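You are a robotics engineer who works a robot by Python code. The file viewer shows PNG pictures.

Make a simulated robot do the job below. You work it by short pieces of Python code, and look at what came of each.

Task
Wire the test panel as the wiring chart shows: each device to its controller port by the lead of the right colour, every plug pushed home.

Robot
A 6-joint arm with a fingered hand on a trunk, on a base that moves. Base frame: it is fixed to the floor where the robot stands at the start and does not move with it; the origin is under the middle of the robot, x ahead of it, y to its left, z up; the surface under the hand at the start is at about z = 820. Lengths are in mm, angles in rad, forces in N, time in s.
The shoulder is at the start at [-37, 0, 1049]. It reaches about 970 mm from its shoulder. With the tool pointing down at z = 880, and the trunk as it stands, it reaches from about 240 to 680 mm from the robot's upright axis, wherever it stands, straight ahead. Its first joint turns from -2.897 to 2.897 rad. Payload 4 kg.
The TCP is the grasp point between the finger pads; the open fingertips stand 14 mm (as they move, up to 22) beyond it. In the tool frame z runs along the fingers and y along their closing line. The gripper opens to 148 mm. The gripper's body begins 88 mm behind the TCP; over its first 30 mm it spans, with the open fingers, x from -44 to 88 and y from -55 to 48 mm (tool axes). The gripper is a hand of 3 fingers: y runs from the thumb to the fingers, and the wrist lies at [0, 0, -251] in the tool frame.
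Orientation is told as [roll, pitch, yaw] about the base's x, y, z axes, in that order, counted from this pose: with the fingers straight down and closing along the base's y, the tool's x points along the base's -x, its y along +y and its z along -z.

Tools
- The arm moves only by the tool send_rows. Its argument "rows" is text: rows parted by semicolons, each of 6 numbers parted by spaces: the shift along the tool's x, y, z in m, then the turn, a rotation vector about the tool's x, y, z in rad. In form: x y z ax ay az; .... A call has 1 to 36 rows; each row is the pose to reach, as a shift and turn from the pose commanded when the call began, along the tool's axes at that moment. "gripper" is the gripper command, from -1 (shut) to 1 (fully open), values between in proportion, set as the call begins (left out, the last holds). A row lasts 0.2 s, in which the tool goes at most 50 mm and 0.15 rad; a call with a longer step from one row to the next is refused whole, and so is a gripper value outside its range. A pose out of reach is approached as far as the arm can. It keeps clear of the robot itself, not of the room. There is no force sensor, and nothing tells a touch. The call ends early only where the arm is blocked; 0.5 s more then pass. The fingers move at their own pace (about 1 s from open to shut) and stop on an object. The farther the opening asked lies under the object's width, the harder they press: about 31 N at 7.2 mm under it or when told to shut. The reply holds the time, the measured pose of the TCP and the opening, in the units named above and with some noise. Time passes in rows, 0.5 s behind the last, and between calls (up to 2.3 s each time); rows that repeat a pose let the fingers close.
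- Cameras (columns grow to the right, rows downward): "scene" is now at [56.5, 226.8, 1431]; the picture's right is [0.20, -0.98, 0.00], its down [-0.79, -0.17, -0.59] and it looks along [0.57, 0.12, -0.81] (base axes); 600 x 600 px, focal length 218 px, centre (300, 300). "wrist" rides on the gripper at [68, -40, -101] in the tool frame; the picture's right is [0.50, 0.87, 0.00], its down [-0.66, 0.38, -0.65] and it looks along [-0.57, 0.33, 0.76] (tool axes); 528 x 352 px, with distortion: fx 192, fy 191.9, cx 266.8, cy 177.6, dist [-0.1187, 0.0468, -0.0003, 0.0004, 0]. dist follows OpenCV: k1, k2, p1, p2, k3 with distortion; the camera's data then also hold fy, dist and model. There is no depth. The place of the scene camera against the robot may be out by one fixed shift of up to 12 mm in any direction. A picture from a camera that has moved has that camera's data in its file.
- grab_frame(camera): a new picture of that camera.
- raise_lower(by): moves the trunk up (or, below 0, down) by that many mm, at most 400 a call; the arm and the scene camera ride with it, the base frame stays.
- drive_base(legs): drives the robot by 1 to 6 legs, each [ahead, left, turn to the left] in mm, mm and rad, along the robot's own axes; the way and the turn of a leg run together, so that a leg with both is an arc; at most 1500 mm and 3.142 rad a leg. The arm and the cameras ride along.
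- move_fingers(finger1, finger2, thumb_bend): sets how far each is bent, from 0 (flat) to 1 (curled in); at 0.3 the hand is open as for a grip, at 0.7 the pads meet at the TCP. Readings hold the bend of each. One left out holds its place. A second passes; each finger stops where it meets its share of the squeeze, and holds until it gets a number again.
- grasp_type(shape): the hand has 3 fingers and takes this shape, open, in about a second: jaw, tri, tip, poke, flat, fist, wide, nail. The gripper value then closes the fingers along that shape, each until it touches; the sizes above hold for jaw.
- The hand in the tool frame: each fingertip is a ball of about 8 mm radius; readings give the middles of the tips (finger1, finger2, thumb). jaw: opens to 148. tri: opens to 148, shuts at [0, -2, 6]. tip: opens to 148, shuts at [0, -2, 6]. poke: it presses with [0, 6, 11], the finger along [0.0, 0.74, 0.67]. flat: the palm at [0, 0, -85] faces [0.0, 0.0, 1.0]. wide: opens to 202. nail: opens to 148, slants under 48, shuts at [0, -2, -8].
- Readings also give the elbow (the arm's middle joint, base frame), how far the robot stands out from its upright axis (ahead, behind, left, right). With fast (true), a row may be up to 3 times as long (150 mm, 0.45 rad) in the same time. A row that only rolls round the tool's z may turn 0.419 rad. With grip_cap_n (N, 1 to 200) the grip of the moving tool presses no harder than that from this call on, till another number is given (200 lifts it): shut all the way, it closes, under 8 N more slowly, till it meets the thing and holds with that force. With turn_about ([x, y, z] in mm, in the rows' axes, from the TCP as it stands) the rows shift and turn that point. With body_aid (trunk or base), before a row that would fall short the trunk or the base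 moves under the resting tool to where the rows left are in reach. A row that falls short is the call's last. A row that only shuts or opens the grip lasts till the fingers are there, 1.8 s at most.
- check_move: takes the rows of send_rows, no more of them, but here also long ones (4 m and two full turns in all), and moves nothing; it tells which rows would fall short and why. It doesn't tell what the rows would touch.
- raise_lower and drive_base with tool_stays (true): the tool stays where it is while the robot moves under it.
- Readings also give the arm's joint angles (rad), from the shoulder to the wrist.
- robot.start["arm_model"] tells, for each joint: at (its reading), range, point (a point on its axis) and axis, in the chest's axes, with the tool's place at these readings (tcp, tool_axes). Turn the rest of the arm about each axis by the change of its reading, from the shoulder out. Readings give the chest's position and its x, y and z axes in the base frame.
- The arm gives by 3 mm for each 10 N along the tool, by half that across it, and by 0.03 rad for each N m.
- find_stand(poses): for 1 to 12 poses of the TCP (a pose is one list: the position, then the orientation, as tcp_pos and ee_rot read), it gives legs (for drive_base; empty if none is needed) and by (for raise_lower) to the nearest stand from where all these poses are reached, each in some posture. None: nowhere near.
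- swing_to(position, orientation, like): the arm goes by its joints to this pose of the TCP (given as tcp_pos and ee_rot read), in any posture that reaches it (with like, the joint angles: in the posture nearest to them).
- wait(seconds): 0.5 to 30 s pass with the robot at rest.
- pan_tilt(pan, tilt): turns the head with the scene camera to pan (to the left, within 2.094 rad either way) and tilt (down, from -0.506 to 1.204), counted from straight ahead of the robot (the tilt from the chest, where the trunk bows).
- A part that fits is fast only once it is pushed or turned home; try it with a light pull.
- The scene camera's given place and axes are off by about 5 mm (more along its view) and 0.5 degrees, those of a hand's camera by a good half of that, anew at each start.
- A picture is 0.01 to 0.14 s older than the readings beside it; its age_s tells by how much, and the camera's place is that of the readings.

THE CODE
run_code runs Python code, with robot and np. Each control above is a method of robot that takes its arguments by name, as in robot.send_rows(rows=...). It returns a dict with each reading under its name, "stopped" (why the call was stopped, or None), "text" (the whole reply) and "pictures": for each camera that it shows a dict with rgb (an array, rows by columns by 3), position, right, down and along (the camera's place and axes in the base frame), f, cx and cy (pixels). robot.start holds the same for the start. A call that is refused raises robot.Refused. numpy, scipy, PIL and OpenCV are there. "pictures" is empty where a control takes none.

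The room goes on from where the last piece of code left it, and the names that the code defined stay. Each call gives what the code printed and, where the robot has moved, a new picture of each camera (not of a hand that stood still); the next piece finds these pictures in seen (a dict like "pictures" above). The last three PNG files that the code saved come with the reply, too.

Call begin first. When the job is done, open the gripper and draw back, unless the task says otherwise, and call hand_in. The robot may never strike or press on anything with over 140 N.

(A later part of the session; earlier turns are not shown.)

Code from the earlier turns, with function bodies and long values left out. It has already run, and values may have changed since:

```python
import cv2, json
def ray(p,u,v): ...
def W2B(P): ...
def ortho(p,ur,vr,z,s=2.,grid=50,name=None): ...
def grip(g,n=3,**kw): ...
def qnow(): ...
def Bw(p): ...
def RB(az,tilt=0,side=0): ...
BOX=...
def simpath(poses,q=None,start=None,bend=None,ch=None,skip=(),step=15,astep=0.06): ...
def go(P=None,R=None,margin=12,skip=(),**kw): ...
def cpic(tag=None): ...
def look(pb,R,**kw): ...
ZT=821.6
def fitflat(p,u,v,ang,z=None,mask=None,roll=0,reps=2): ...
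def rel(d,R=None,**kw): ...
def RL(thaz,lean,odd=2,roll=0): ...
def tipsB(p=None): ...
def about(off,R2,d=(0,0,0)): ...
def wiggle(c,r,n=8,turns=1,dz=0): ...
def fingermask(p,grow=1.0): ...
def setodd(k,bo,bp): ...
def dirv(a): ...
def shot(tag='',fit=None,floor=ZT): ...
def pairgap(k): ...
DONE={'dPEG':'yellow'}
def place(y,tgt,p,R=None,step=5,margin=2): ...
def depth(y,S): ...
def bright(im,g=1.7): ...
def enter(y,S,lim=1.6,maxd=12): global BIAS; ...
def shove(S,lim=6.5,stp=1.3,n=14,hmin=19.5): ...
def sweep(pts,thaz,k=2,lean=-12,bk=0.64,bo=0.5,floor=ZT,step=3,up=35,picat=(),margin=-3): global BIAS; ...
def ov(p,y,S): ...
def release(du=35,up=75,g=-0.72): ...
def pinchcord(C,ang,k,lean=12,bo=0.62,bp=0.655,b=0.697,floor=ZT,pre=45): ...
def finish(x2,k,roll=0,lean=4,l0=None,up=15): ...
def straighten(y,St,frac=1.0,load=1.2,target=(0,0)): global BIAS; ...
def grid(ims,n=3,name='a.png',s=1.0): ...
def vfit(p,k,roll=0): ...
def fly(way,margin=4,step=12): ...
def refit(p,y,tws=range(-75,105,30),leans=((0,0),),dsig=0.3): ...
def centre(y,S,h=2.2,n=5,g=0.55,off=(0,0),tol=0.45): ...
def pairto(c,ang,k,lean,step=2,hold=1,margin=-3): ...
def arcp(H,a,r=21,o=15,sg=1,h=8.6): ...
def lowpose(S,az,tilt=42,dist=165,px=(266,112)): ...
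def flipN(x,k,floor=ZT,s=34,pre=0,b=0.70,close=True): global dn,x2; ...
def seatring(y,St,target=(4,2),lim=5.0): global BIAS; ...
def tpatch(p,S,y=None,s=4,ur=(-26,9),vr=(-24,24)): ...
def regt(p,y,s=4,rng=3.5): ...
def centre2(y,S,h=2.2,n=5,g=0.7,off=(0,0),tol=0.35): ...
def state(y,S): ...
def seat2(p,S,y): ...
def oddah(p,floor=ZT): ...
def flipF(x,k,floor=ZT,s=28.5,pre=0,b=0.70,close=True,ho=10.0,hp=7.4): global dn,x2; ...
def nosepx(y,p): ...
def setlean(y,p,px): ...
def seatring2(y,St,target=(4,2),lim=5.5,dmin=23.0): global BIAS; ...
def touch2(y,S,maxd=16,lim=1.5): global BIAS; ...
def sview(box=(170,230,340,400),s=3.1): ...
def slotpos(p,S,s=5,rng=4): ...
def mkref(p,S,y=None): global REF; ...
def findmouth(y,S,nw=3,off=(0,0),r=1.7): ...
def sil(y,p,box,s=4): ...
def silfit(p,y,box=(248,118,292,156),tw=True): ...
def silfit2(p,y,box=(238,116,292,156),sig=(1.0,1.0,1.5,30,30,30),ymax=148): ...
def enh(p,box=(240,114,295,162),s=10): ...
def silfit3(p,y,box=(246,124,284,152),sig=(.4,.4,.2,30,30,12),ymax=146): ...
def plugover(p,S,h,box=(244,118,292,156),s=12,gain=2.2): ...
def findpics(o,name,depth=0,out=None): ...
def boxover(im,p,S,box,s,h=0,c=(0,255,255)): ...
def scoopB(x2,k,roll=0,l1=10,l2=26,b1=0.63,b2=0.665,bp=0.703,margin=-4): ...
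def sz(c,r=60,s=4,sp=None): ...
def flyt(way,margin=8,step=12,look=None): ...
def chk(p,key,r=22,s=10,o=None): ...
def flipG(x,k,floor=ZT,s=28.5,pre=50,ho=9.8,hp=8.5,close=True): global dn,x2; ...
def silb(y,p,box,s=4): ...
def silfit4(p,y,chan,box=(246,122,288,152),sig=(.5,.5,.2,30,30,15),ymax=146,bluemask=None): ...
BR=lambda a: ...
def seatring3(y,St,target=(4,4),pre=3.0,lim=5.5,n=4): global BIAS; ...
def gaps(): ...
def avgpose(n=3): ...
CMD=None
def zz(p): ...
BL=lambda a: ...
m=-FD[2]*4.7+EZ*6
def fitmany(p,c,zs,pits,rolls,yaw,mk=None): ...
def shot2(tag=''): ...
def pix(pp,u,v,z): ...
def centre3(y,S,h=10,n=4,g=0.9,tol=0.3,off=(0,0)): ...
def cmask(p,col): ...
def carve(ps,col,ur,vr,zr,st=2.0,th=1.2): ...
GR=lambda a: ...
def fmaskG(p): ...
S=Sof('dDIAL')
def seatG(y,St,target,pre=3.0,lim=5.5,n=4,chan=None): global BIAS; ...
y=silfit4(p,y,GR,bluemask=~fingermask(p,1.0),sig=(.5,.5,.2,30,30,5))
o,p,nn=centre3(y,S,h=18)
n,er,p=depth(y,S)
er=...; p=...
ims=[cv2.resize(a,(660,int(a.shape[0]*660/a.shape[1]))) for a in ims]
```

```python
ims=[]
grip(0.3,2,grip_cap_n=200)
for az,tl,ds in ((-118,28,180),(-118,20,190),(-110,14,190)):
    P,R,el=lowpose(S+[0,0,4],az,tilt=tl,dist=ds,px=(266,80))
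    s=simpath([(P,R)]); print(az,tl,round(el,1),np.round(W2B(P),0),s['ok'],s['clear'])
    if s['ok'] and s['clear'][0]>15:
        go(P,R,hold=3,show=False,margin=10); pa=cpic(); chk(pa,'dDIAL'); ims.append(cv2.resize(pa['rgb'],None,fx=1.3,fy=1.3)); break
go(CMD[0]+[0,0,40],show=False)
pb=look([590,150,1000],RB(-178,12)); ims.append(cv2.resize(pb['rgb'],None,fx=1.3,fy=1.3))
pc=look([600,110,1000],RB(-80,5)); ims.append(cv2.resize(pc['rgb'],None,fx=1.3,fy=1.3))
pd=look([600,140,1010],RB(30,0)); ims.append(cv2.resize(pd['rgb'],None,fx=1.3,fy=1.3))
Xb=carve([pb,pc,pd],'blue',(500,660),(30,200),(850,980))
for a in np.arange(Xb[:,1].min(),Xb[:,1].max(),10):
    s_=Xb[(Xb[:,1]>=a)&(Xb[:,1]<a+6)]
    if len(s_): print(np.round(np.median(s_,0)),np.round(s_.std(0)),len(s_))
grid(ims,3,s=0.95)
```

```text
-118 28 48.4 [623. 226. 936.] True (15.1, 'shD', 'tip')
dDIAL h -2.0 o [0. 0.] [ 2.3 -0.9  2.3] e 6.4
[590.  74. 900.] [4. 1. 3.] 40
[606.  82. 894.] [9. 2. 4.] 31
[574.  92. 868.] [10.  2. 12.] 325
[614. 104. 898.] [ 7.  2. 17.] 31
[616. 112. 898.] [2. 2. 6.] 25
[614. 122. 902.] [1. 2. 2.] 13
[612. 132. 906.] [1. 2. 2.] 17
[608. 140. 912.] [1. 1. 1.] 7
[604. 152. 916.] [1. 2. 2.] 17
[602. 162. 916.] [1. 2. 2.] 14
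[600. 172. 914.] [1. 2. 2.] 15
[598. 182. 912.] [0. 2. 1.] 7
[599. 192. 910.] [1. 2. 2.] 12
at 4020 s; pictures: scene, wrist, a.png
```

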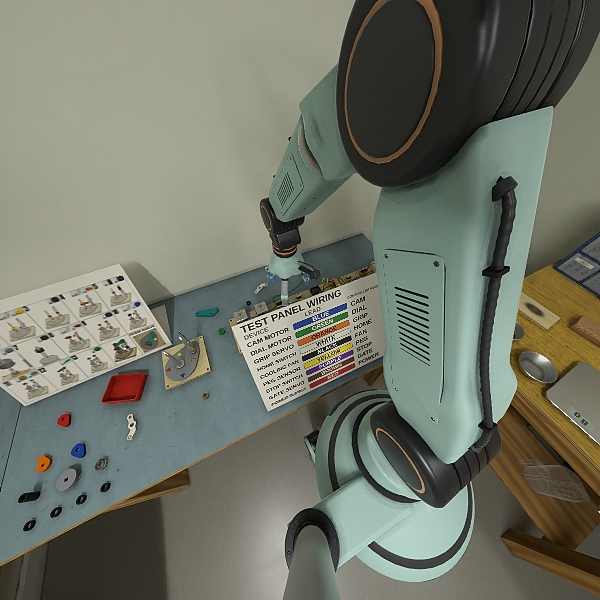

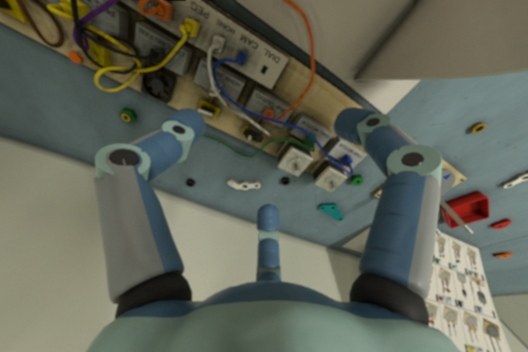

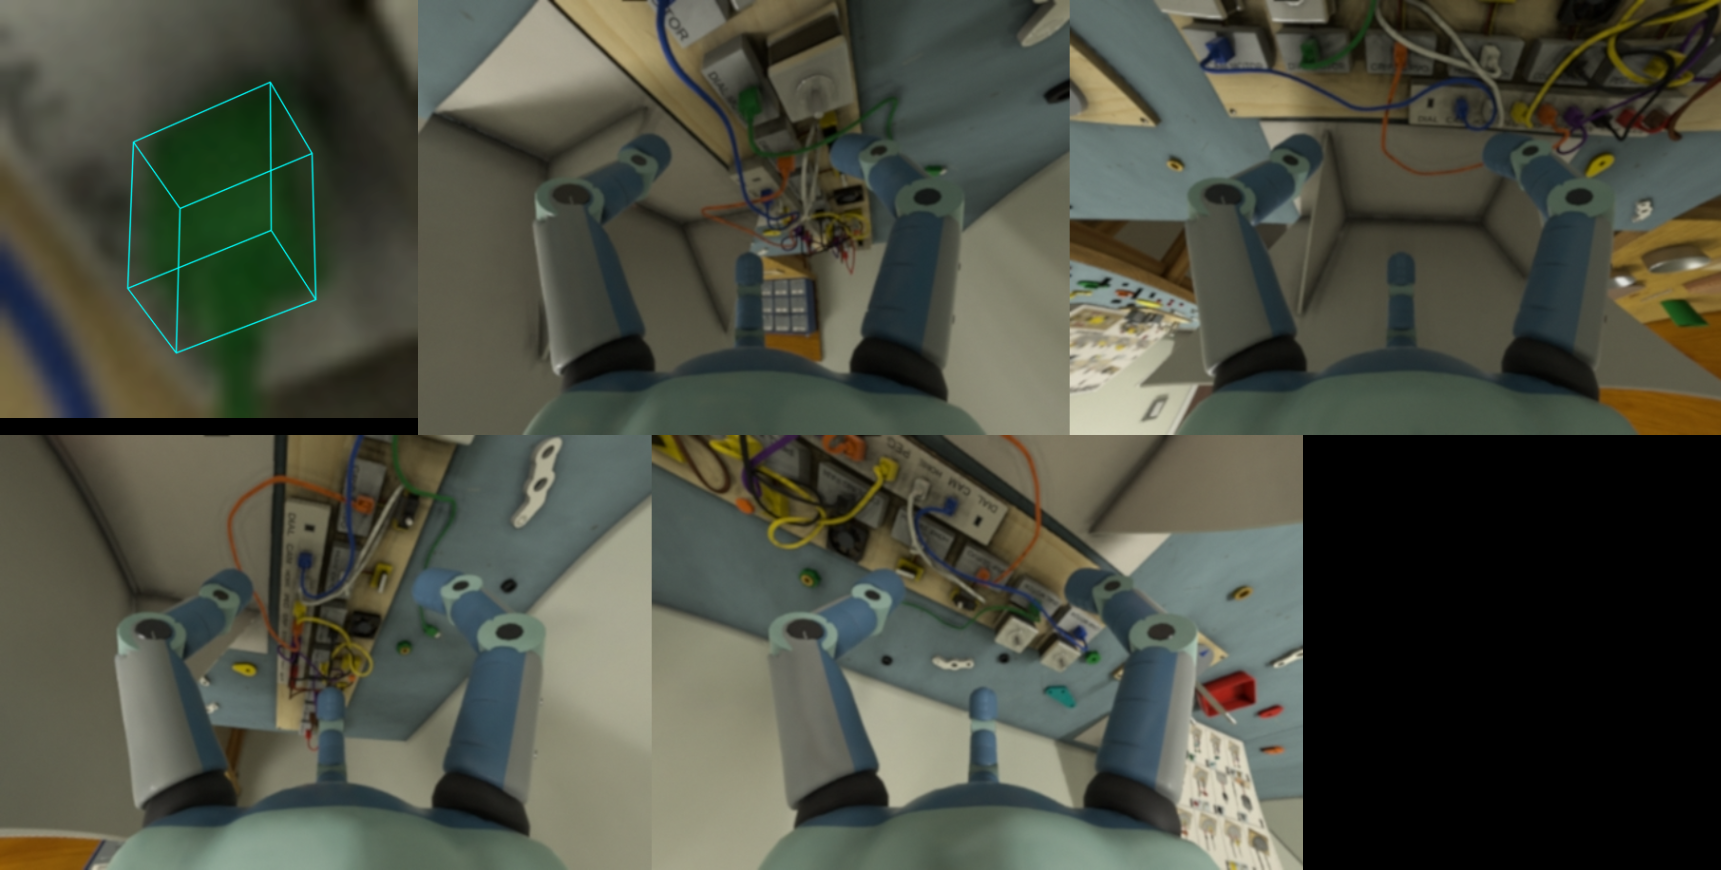

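```python
ims=[]
go(Bw([720,70,1000]),RB(50,0),show=False)
p1=look([765,50,ZT+110],RB(70,0)); ims.append(ortho(p1,(690,850),(-70,170),ZT+3,s=4,grid=20)); ims.append(cv2.resize(p1['rgb'],None,fx=1.8,fy=1.8))
print(np.round(qnow(),2))
grid(ims,2)
```

```text
[ 0.1  0.8  0.   1.4  0.   0.9 -2.4]
at 4023 s; pictures: scene, wrist, a.png
```

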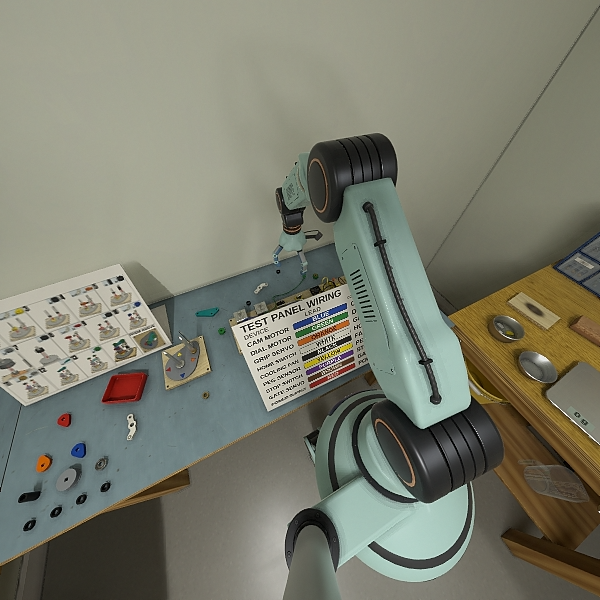

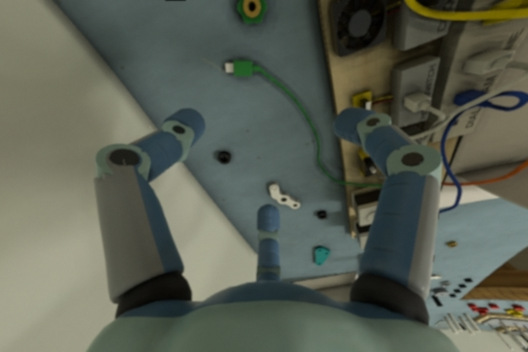

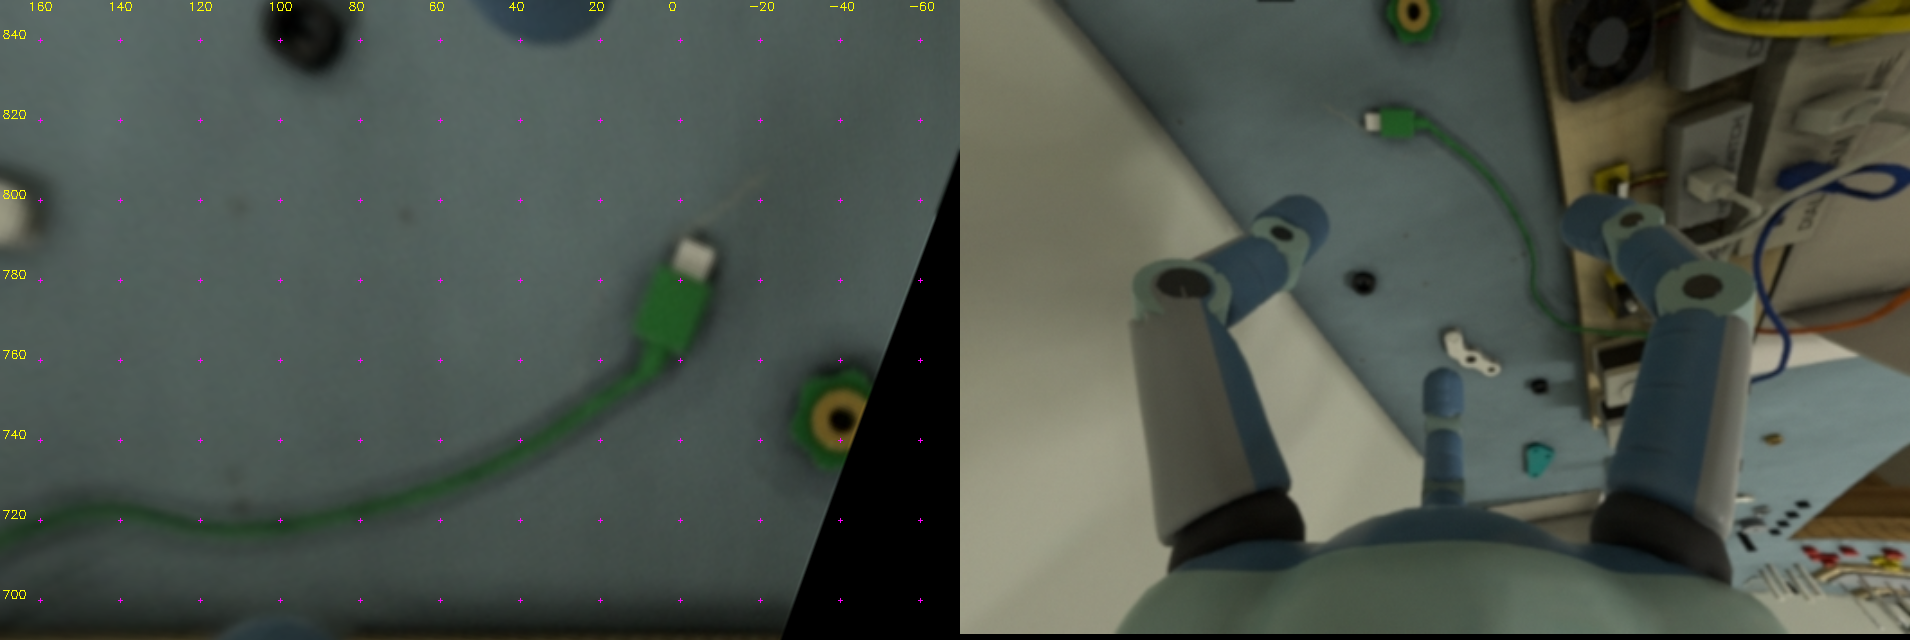

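```python
ims=[]
x,e,im=fitflat(p1,780,-1,-20,mask=fingermask(p1),reps=4); print(x,e)
H=x[:2]-dirv(x[2])[:2]*26; print(H)
pts=[arcp(H,a,r=20,o=15,sg=-1) for a in (x[2]+14,x[2],x[2]-15,x[2]-30,x[2]-42)]; print(np.round(pts,1))
sweep(pts,-50,k=2,picat=(2,4))
p1=look([772,25,ZT+75],RB(62,0)); ims.append(ortho(p1,(710,810),(-60,60),ZT+3,s=4.5,grid=20))
grid(ims,4)
```

```text
[781.   -1.8 -23.4] 4.650955036301722
[757.1   8.6]
[[779.3  20.1   8.6]
 [781.4  14.4   8.6]
 [782.1   7.9   8.6]
 [781.1   1.5   8.6]
 [779.1  -3.4   8.6]]
tip [779.7  19.6   8.9]
tip [783.2   7.8   9.5]
tip [778.7  -3.9   9.3]
at 4032 s; pictures: scene, wrist, a.png
```

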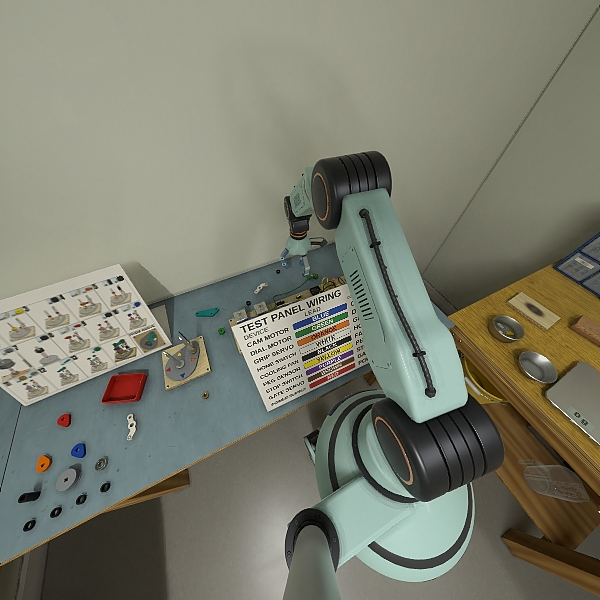

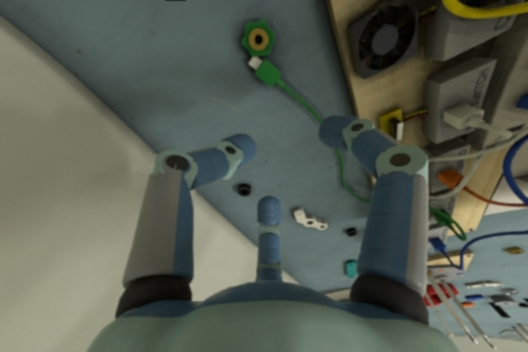

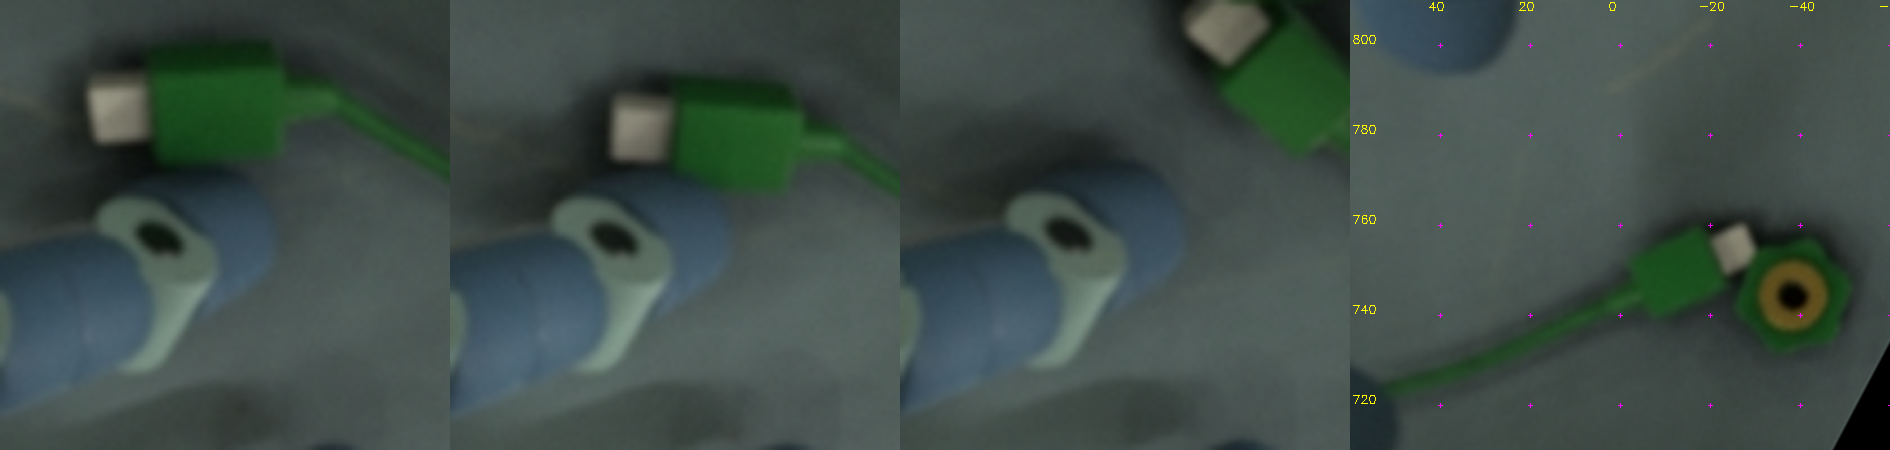

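```python
ims=[]
BOX['knob']=([731,-52,820],[757,-26,837])
go(Bw([755,0,ZT+120]),RB(-15,0),show=False)
d=dirv(22)[:2]; c=np.array([747,-7.])
pts=[[*(c+d*s_),7.6] for s_ in (-21,-12,0,10,17)]
sweep(pts,150,k=2,lean=-22,bo=0.45,picat=(2,4),step=2.5)
go(Bw([765,10,ZT+120]),RB(-15,0),show=False)
p1=look([772,25,ZT+75],RB(62,0)); ims.append(ortho(p1,(710,810),(-60,60),ZT+3,s=4.5,grid=20))
grid(ims,4)
```

```text
tip [725.9 -14.5   7.7]
tip [746.4  -7.2   7.5]
tip [761.7  -1.8   8.5]
at 4052 s; pictures: scene, wrist, a.png
```

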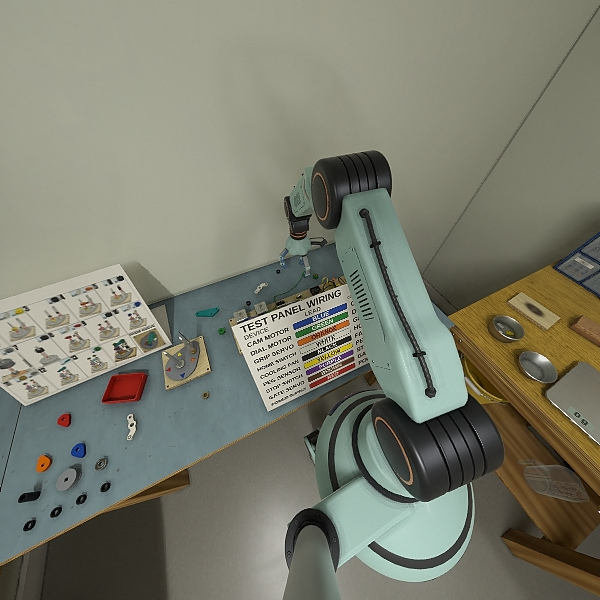

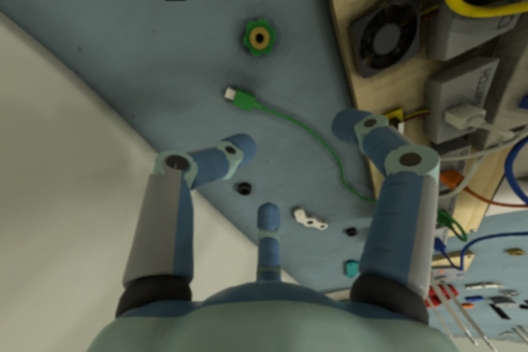

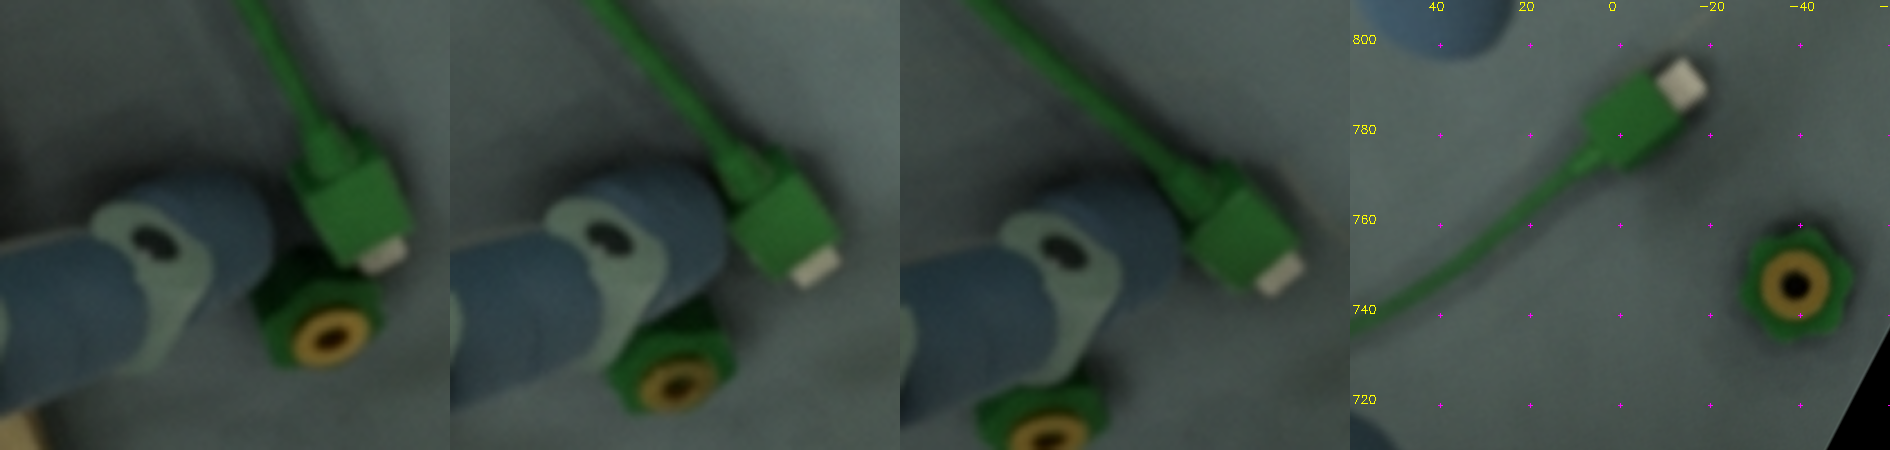

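```python
ims=[]
x,e,im=fitflat(p1,788,-10,-50,mask=fingermask(p1),reps=4); print(x,e)
x2=flipG(x,2,pre=45,s=30,hp=8.3,close=False); print(gaps(),np.round(qnow(),2))
grid(ims,3)
```

```text
[788.2 -11.  -52.7] 4.474582297811243
fit [786.5 -12.  -52.5] 4.0
s [ 9.9  8.9 11.1] [0.66, 0.66, 0.56] [788.9 -12.1 826.  -53.    3.8   2.5]
[ 7.   0.7 11.1]
s2 [ 9.5  8.3 11.3] [0.66, 0.66, 0.54] [788.4 -12.4 826.1 -57.9   0.7   3.2]
[11.5 -0.4 11.3]
(array([26.4, 44.1, 45.7]), [0.66, 0.66, 0.54]) [ 0.2  1.   0.   1.3 -0.   0.8 -2.4]
at 4061 s; pictures: scene, wrist, a.png
```

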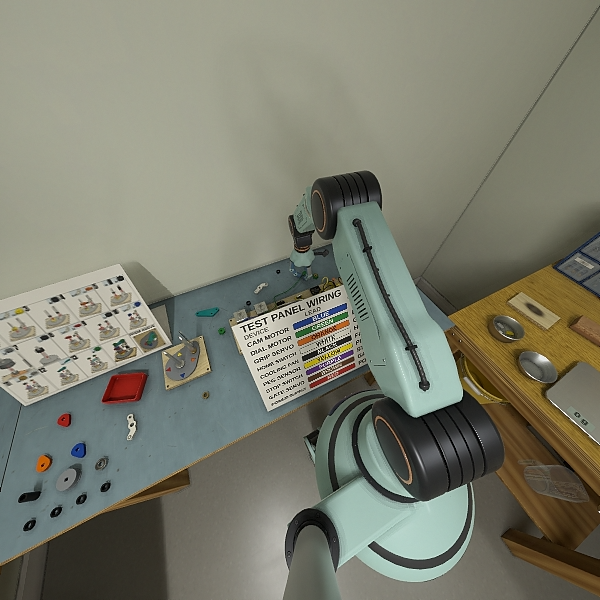

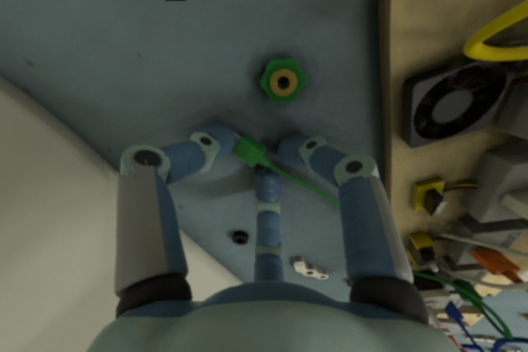

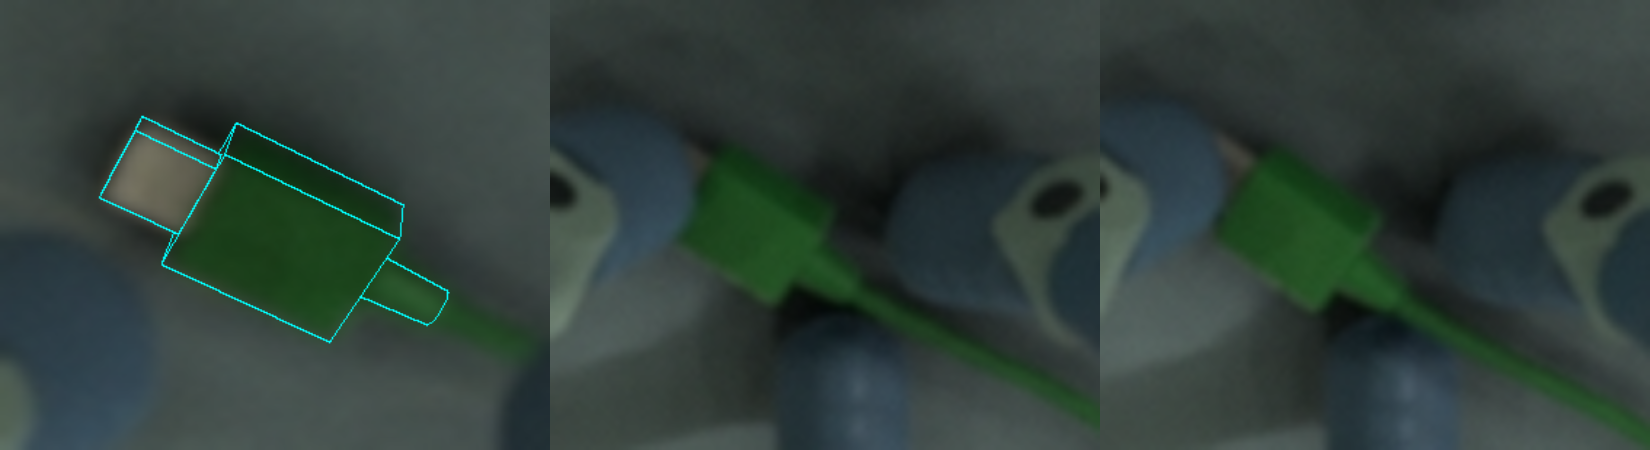

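```python
ims=[]
setodd(2,None,0.68); p=shot('68 gap %s'%pairgap(2))
setodd(2,None,0.70); p=shot('70 gap %s'%pairgap(2))
ims=[bright(a,1.6) for a in ims]
grid(ims,3)
```

```text
68 gap 19.1 [ 8.2  8.8 10.8] [0.68, 0.68, 0.55] 
70 gap 10.1 [9.3 8.4 9.8] [0.71, 0.7, 0.57]
at 4064 s; pictures: scene, wrist, a.png
```

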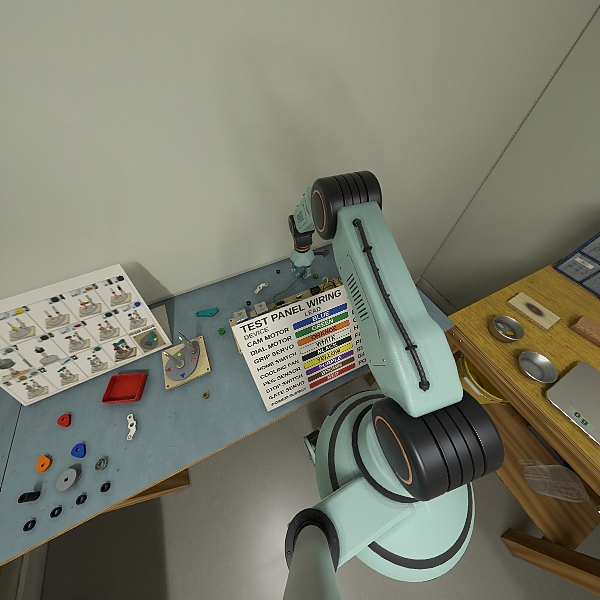

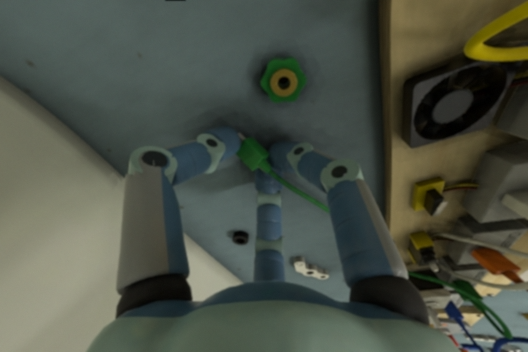

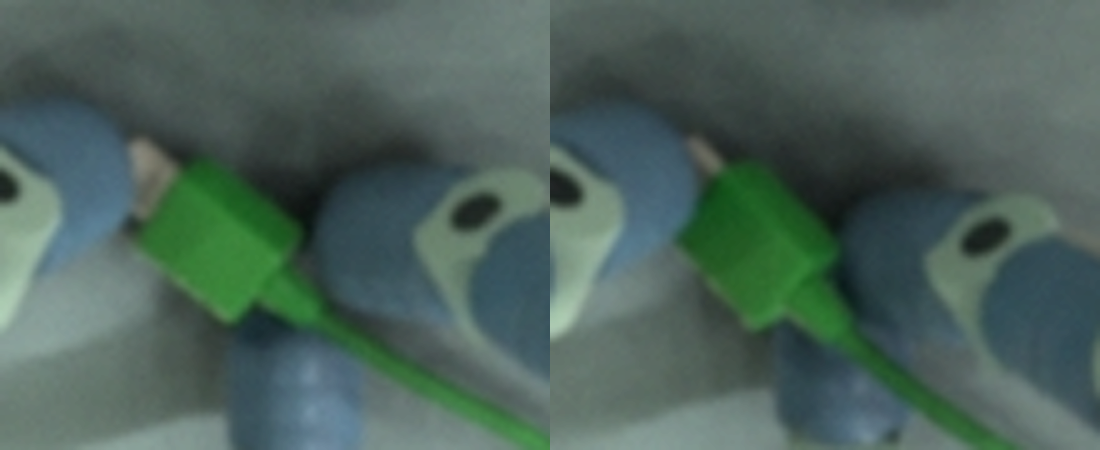

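```python
ims=[]; dn=Bw(dirv(x2[2]))
setodd(2,0.545,0.698); shot('545')
go(*about(m,RL(x2[2],10,2,0),-dn*1.5+[0,0,1.5]),astep=0.04,step=2,hold=1,show=False,margin=-4,skip=('table',)); setodd(2,None,0.703); shot('10 gap %s'%pairgap(2))
go(*about(m,RL(x2[2],28,2,0),(0,0,4)),astep=0.05,step=2,hold=1,show=False,margin=3,skip=('table',)); shot('28')
for b in (0.58,0.60,0.615):
    setodd(2,b,None); shot(str(b))
print(gaps())
ims=[bright(a,1.4) for a in ims]
grid(ims,3)
```

```text
545 [ 8.8  8.5 11.1] [0.69, 0.7, 0.55] 
10 gap 13.9 [ 8.8  9.3 16.7] [0.7, 0.7, 0.54] 
28 [12.3 12.6 32. ] [0.7, 0.7, 0.54] 
0.58 [12.3 12.6 30.1] [0.7, 0.7, 0.57] 
0.6 [12.3 12.6 26.7] [0.7, 0.7, 0.6] 
0.615 [12.3 12.6 25.8] [0.7, 0.7, 0.61] 
(array([13.9, 30.1, 29.1]), [0.7, 0.7, 0.61])
at 4073 s; pictures: scene, wrist, a.png
```

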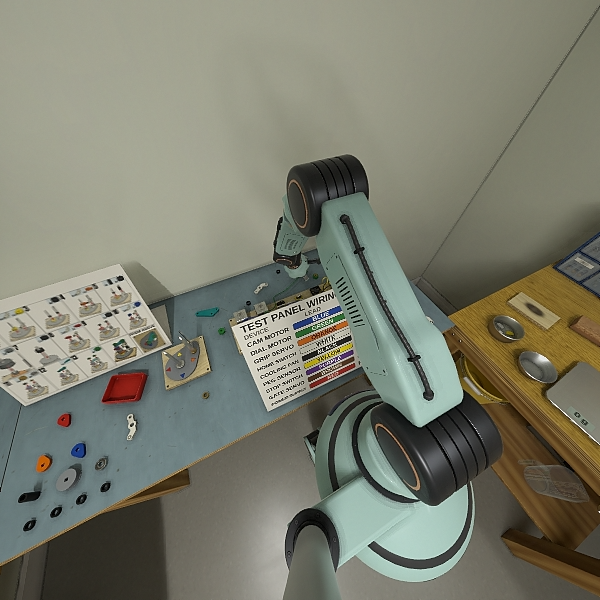

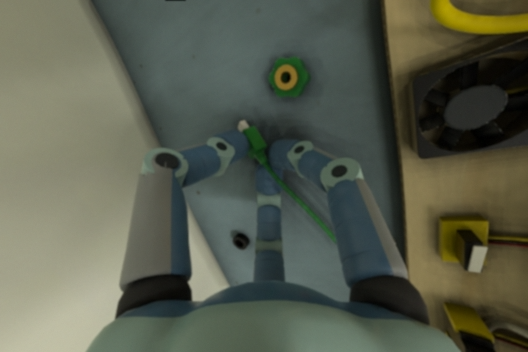

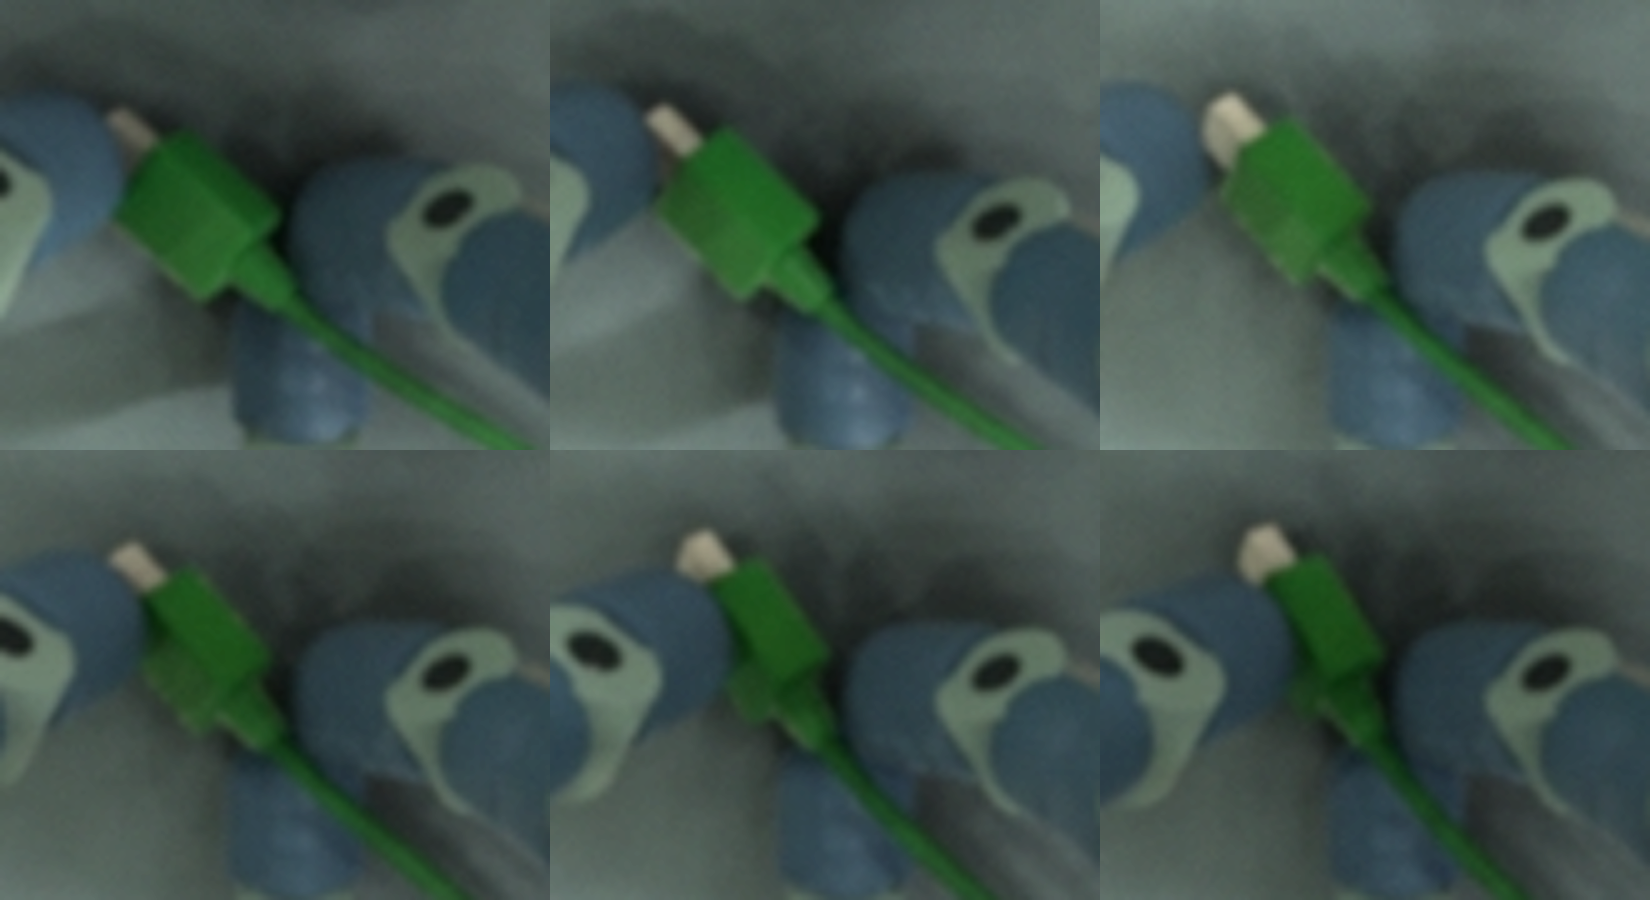

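```python
ims=[]
p=cpic(); T=tipsB(p); pm=(T[0]+T[1])/2; print(np.round(T,1))
def onplane(p,px,z):
    o_,d_=ray(p,*px); return W2B(o_+d_*(z-o_[2])/d_[2])
nz=onplane(p,(210+(1268-1100)/5,105+(545-450)/5),ZT+4); hg=onplane(p,(210+(1365-1100)/5,105+(742-450)/5),ZT+17)
print(np.round(nz,1),np.round(hg,1),np.degrees(np.arctan2(*(nz-hg)[1::-1])))
setodd(2,0.58,None)
th=x2[2]-25
go(*about(m,RL(th,28,2,0),(0,0,0.5)),astep=0.05,step=2,hold=2,show=False,margin=2,skip=('table',)); shot('rot')
setodd(2,0.605,None); shot('605')
ims=[bright(a,1.4) for a in ims]
grid(ims,3)
```

```text
[[764.2   7.4 833.9]
 [774.9  16.3 834.2]
 [783.8  -9.2 847.4]]
[787.5 -20.1 825.6] [774.4   9.7 838.6] -66.15827465154712
rot [13.3 13.7 30.7] [0.7, 0.7, 0.57] 
605 [13.4 13.7 27.8] [0.7, 0.7, 0.6]
at 4078 s; pictures: scene, wrist, a.png
```

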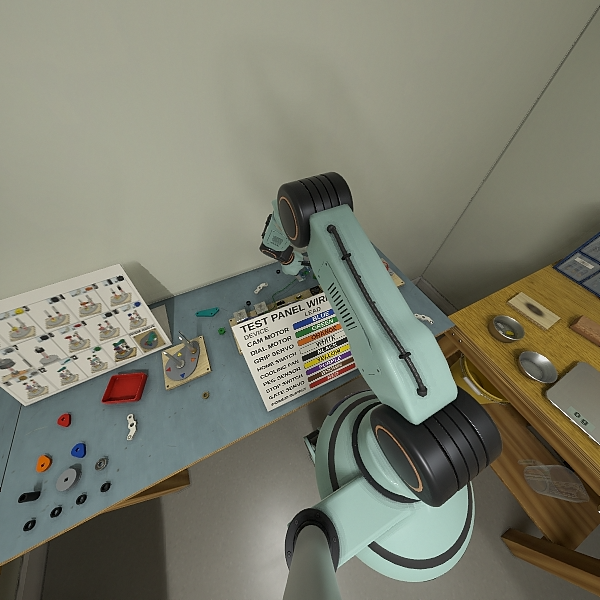

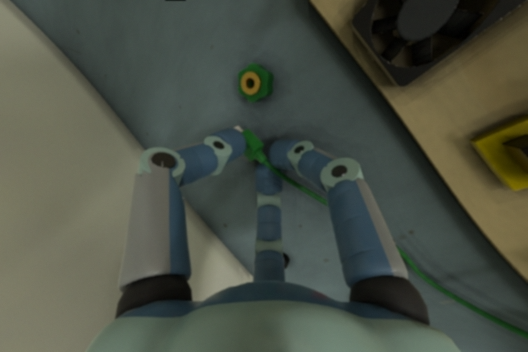

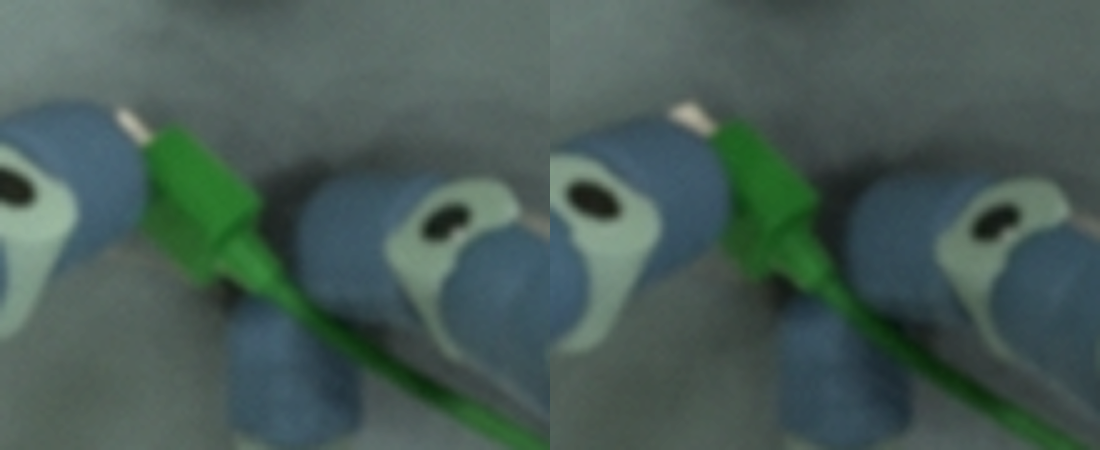

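```python
ims=[]; dn=Bw(dirv(th))
rel(dn*1+[0,0,3],step=2,show=False); setodd(2,0.625,None); shot('625')
rel(dn*2+[0,0,4],step=2,show=False); setodd(2,0.645,None); shot('645')
ims=[bright(a,1.4) for a in ims]
grid(ims,3)
```

```text
625 [16.5 16.8 29.3] [0.7, 0.7, 0.62] 
645 [21.  21.3 32.2] [0.7, 0.7, 0.64]
at 4081 s; pictures: scene, wrist, a.png
```

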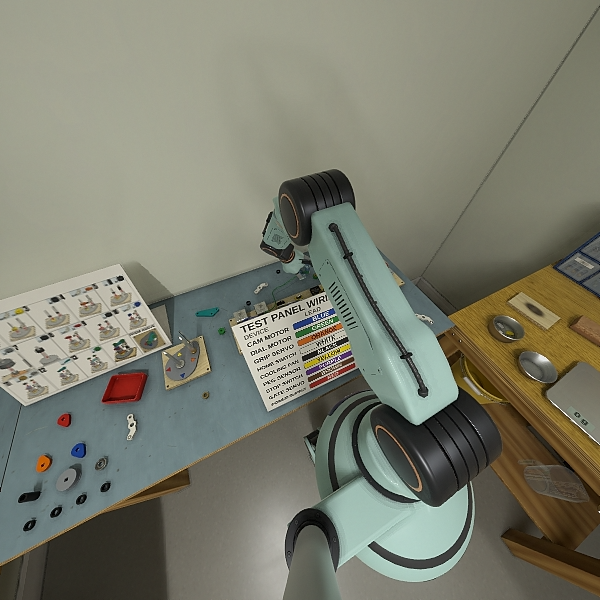

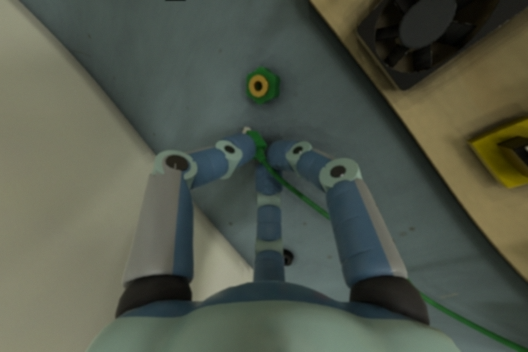

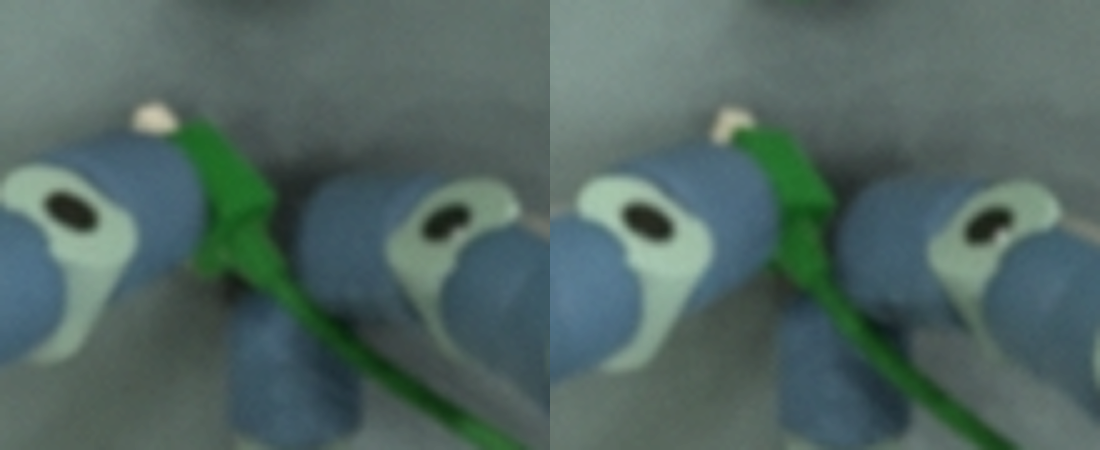

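```python
ims=[]
rel(dn*2+[0,0,5],step=2,show=False); setodd(2,0.664,None); shot('664')
rel([0,0,5],step=2,show=False); setodd(2,0.68,None); shot('68'); print(gaps())
ims=[bright(a,1.4) for a in ims]
grid(ims,3)
```

```text
664 [25.2 27.8 36.2] [0.7, 0.7, 0.66] 
68 [28.9 30.6 37.5] [0.69, 0.7, 0.68] 
(array([15.9, 16.4, 18.6]), [0.69, 0.7, 0.68])
at 4086 s; pictures: scene, wrist, a.png
```

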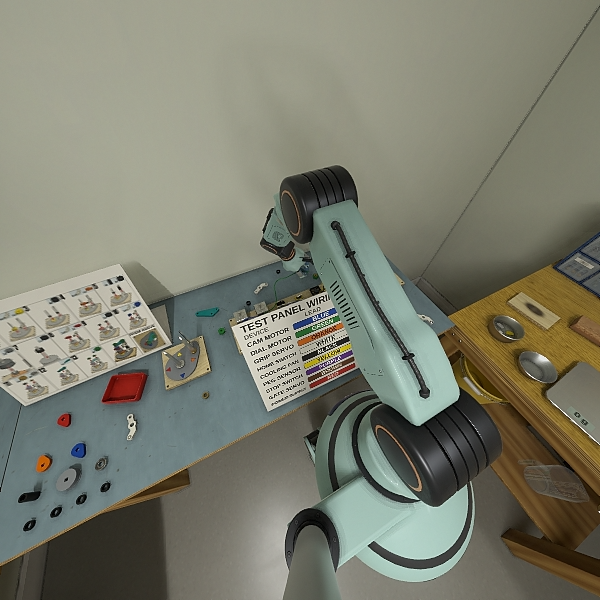

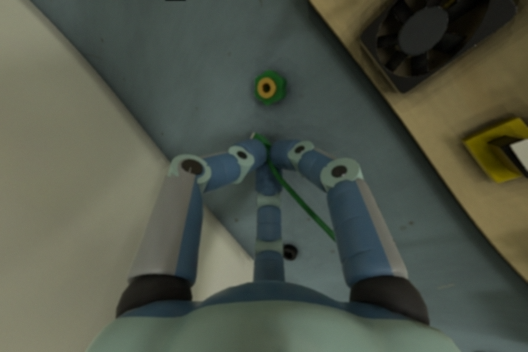

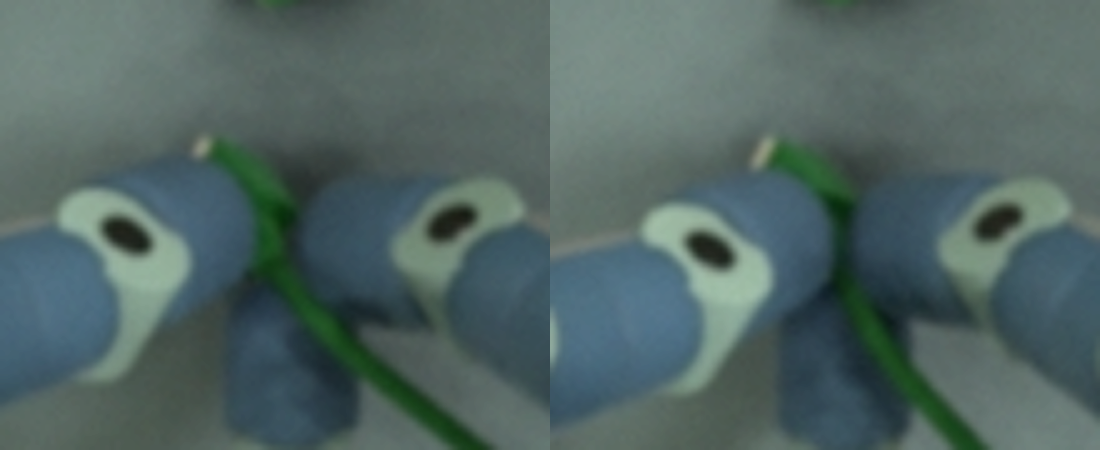

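```python
ims=[]
grip(-0.96,4,grip_cap_n=200); shot('c'); print(gaps())
rel([0,0,10],step=3,show=False); go(*about([0,0,6],RL(th,0,2),Bw([8,25,10])),astep=0.06,hold=2,show=False,margin=2); p=shot('held')
for t in (-25,0,25):
    y=silfit4(p,[0,0.5,28,-8,-14,t],GR,bluemask=~fingermask(p,1.0),sig=(.7,.7,.2,30,30,25)); ims.append(silfit4.dbg)
print(gaps())
grid(ims,3)
```

```text
c [29.7 29.3 36.6] [0.68, 0.69, 0.69] 
(array([17. , 17.4, 17.8]), [0.68, 0.69, 0.69])
held [53.8 53.4 53.4] [0.69, 0.69, 0.69] 
silfit4 [ -0.    0.5  28.  -18.1  -8.9 -18.3] 0.51 [789.   25.4 841.1] lean u,v [19.4 -4.6] yaw 32.6
silfit4 [ -0.1   0.5  28.  -18.1  -9.  -16.2] 0.55 [789.   25.4 841.1] lean u,v [19.4 -4.7] yaw 30.5
silfit4 [  0.    0.5  28.  -14.3 -15.8  73.5] 0.72 [787.6  20.8 841.3] lean u,v [ 17.2 -12. ] yaw -62.7
(array([16.4, 17.4, 17.9]), [0.69, 0.69, 0.69])
at 4092 s; pictures: scene, wrist, a.png
```

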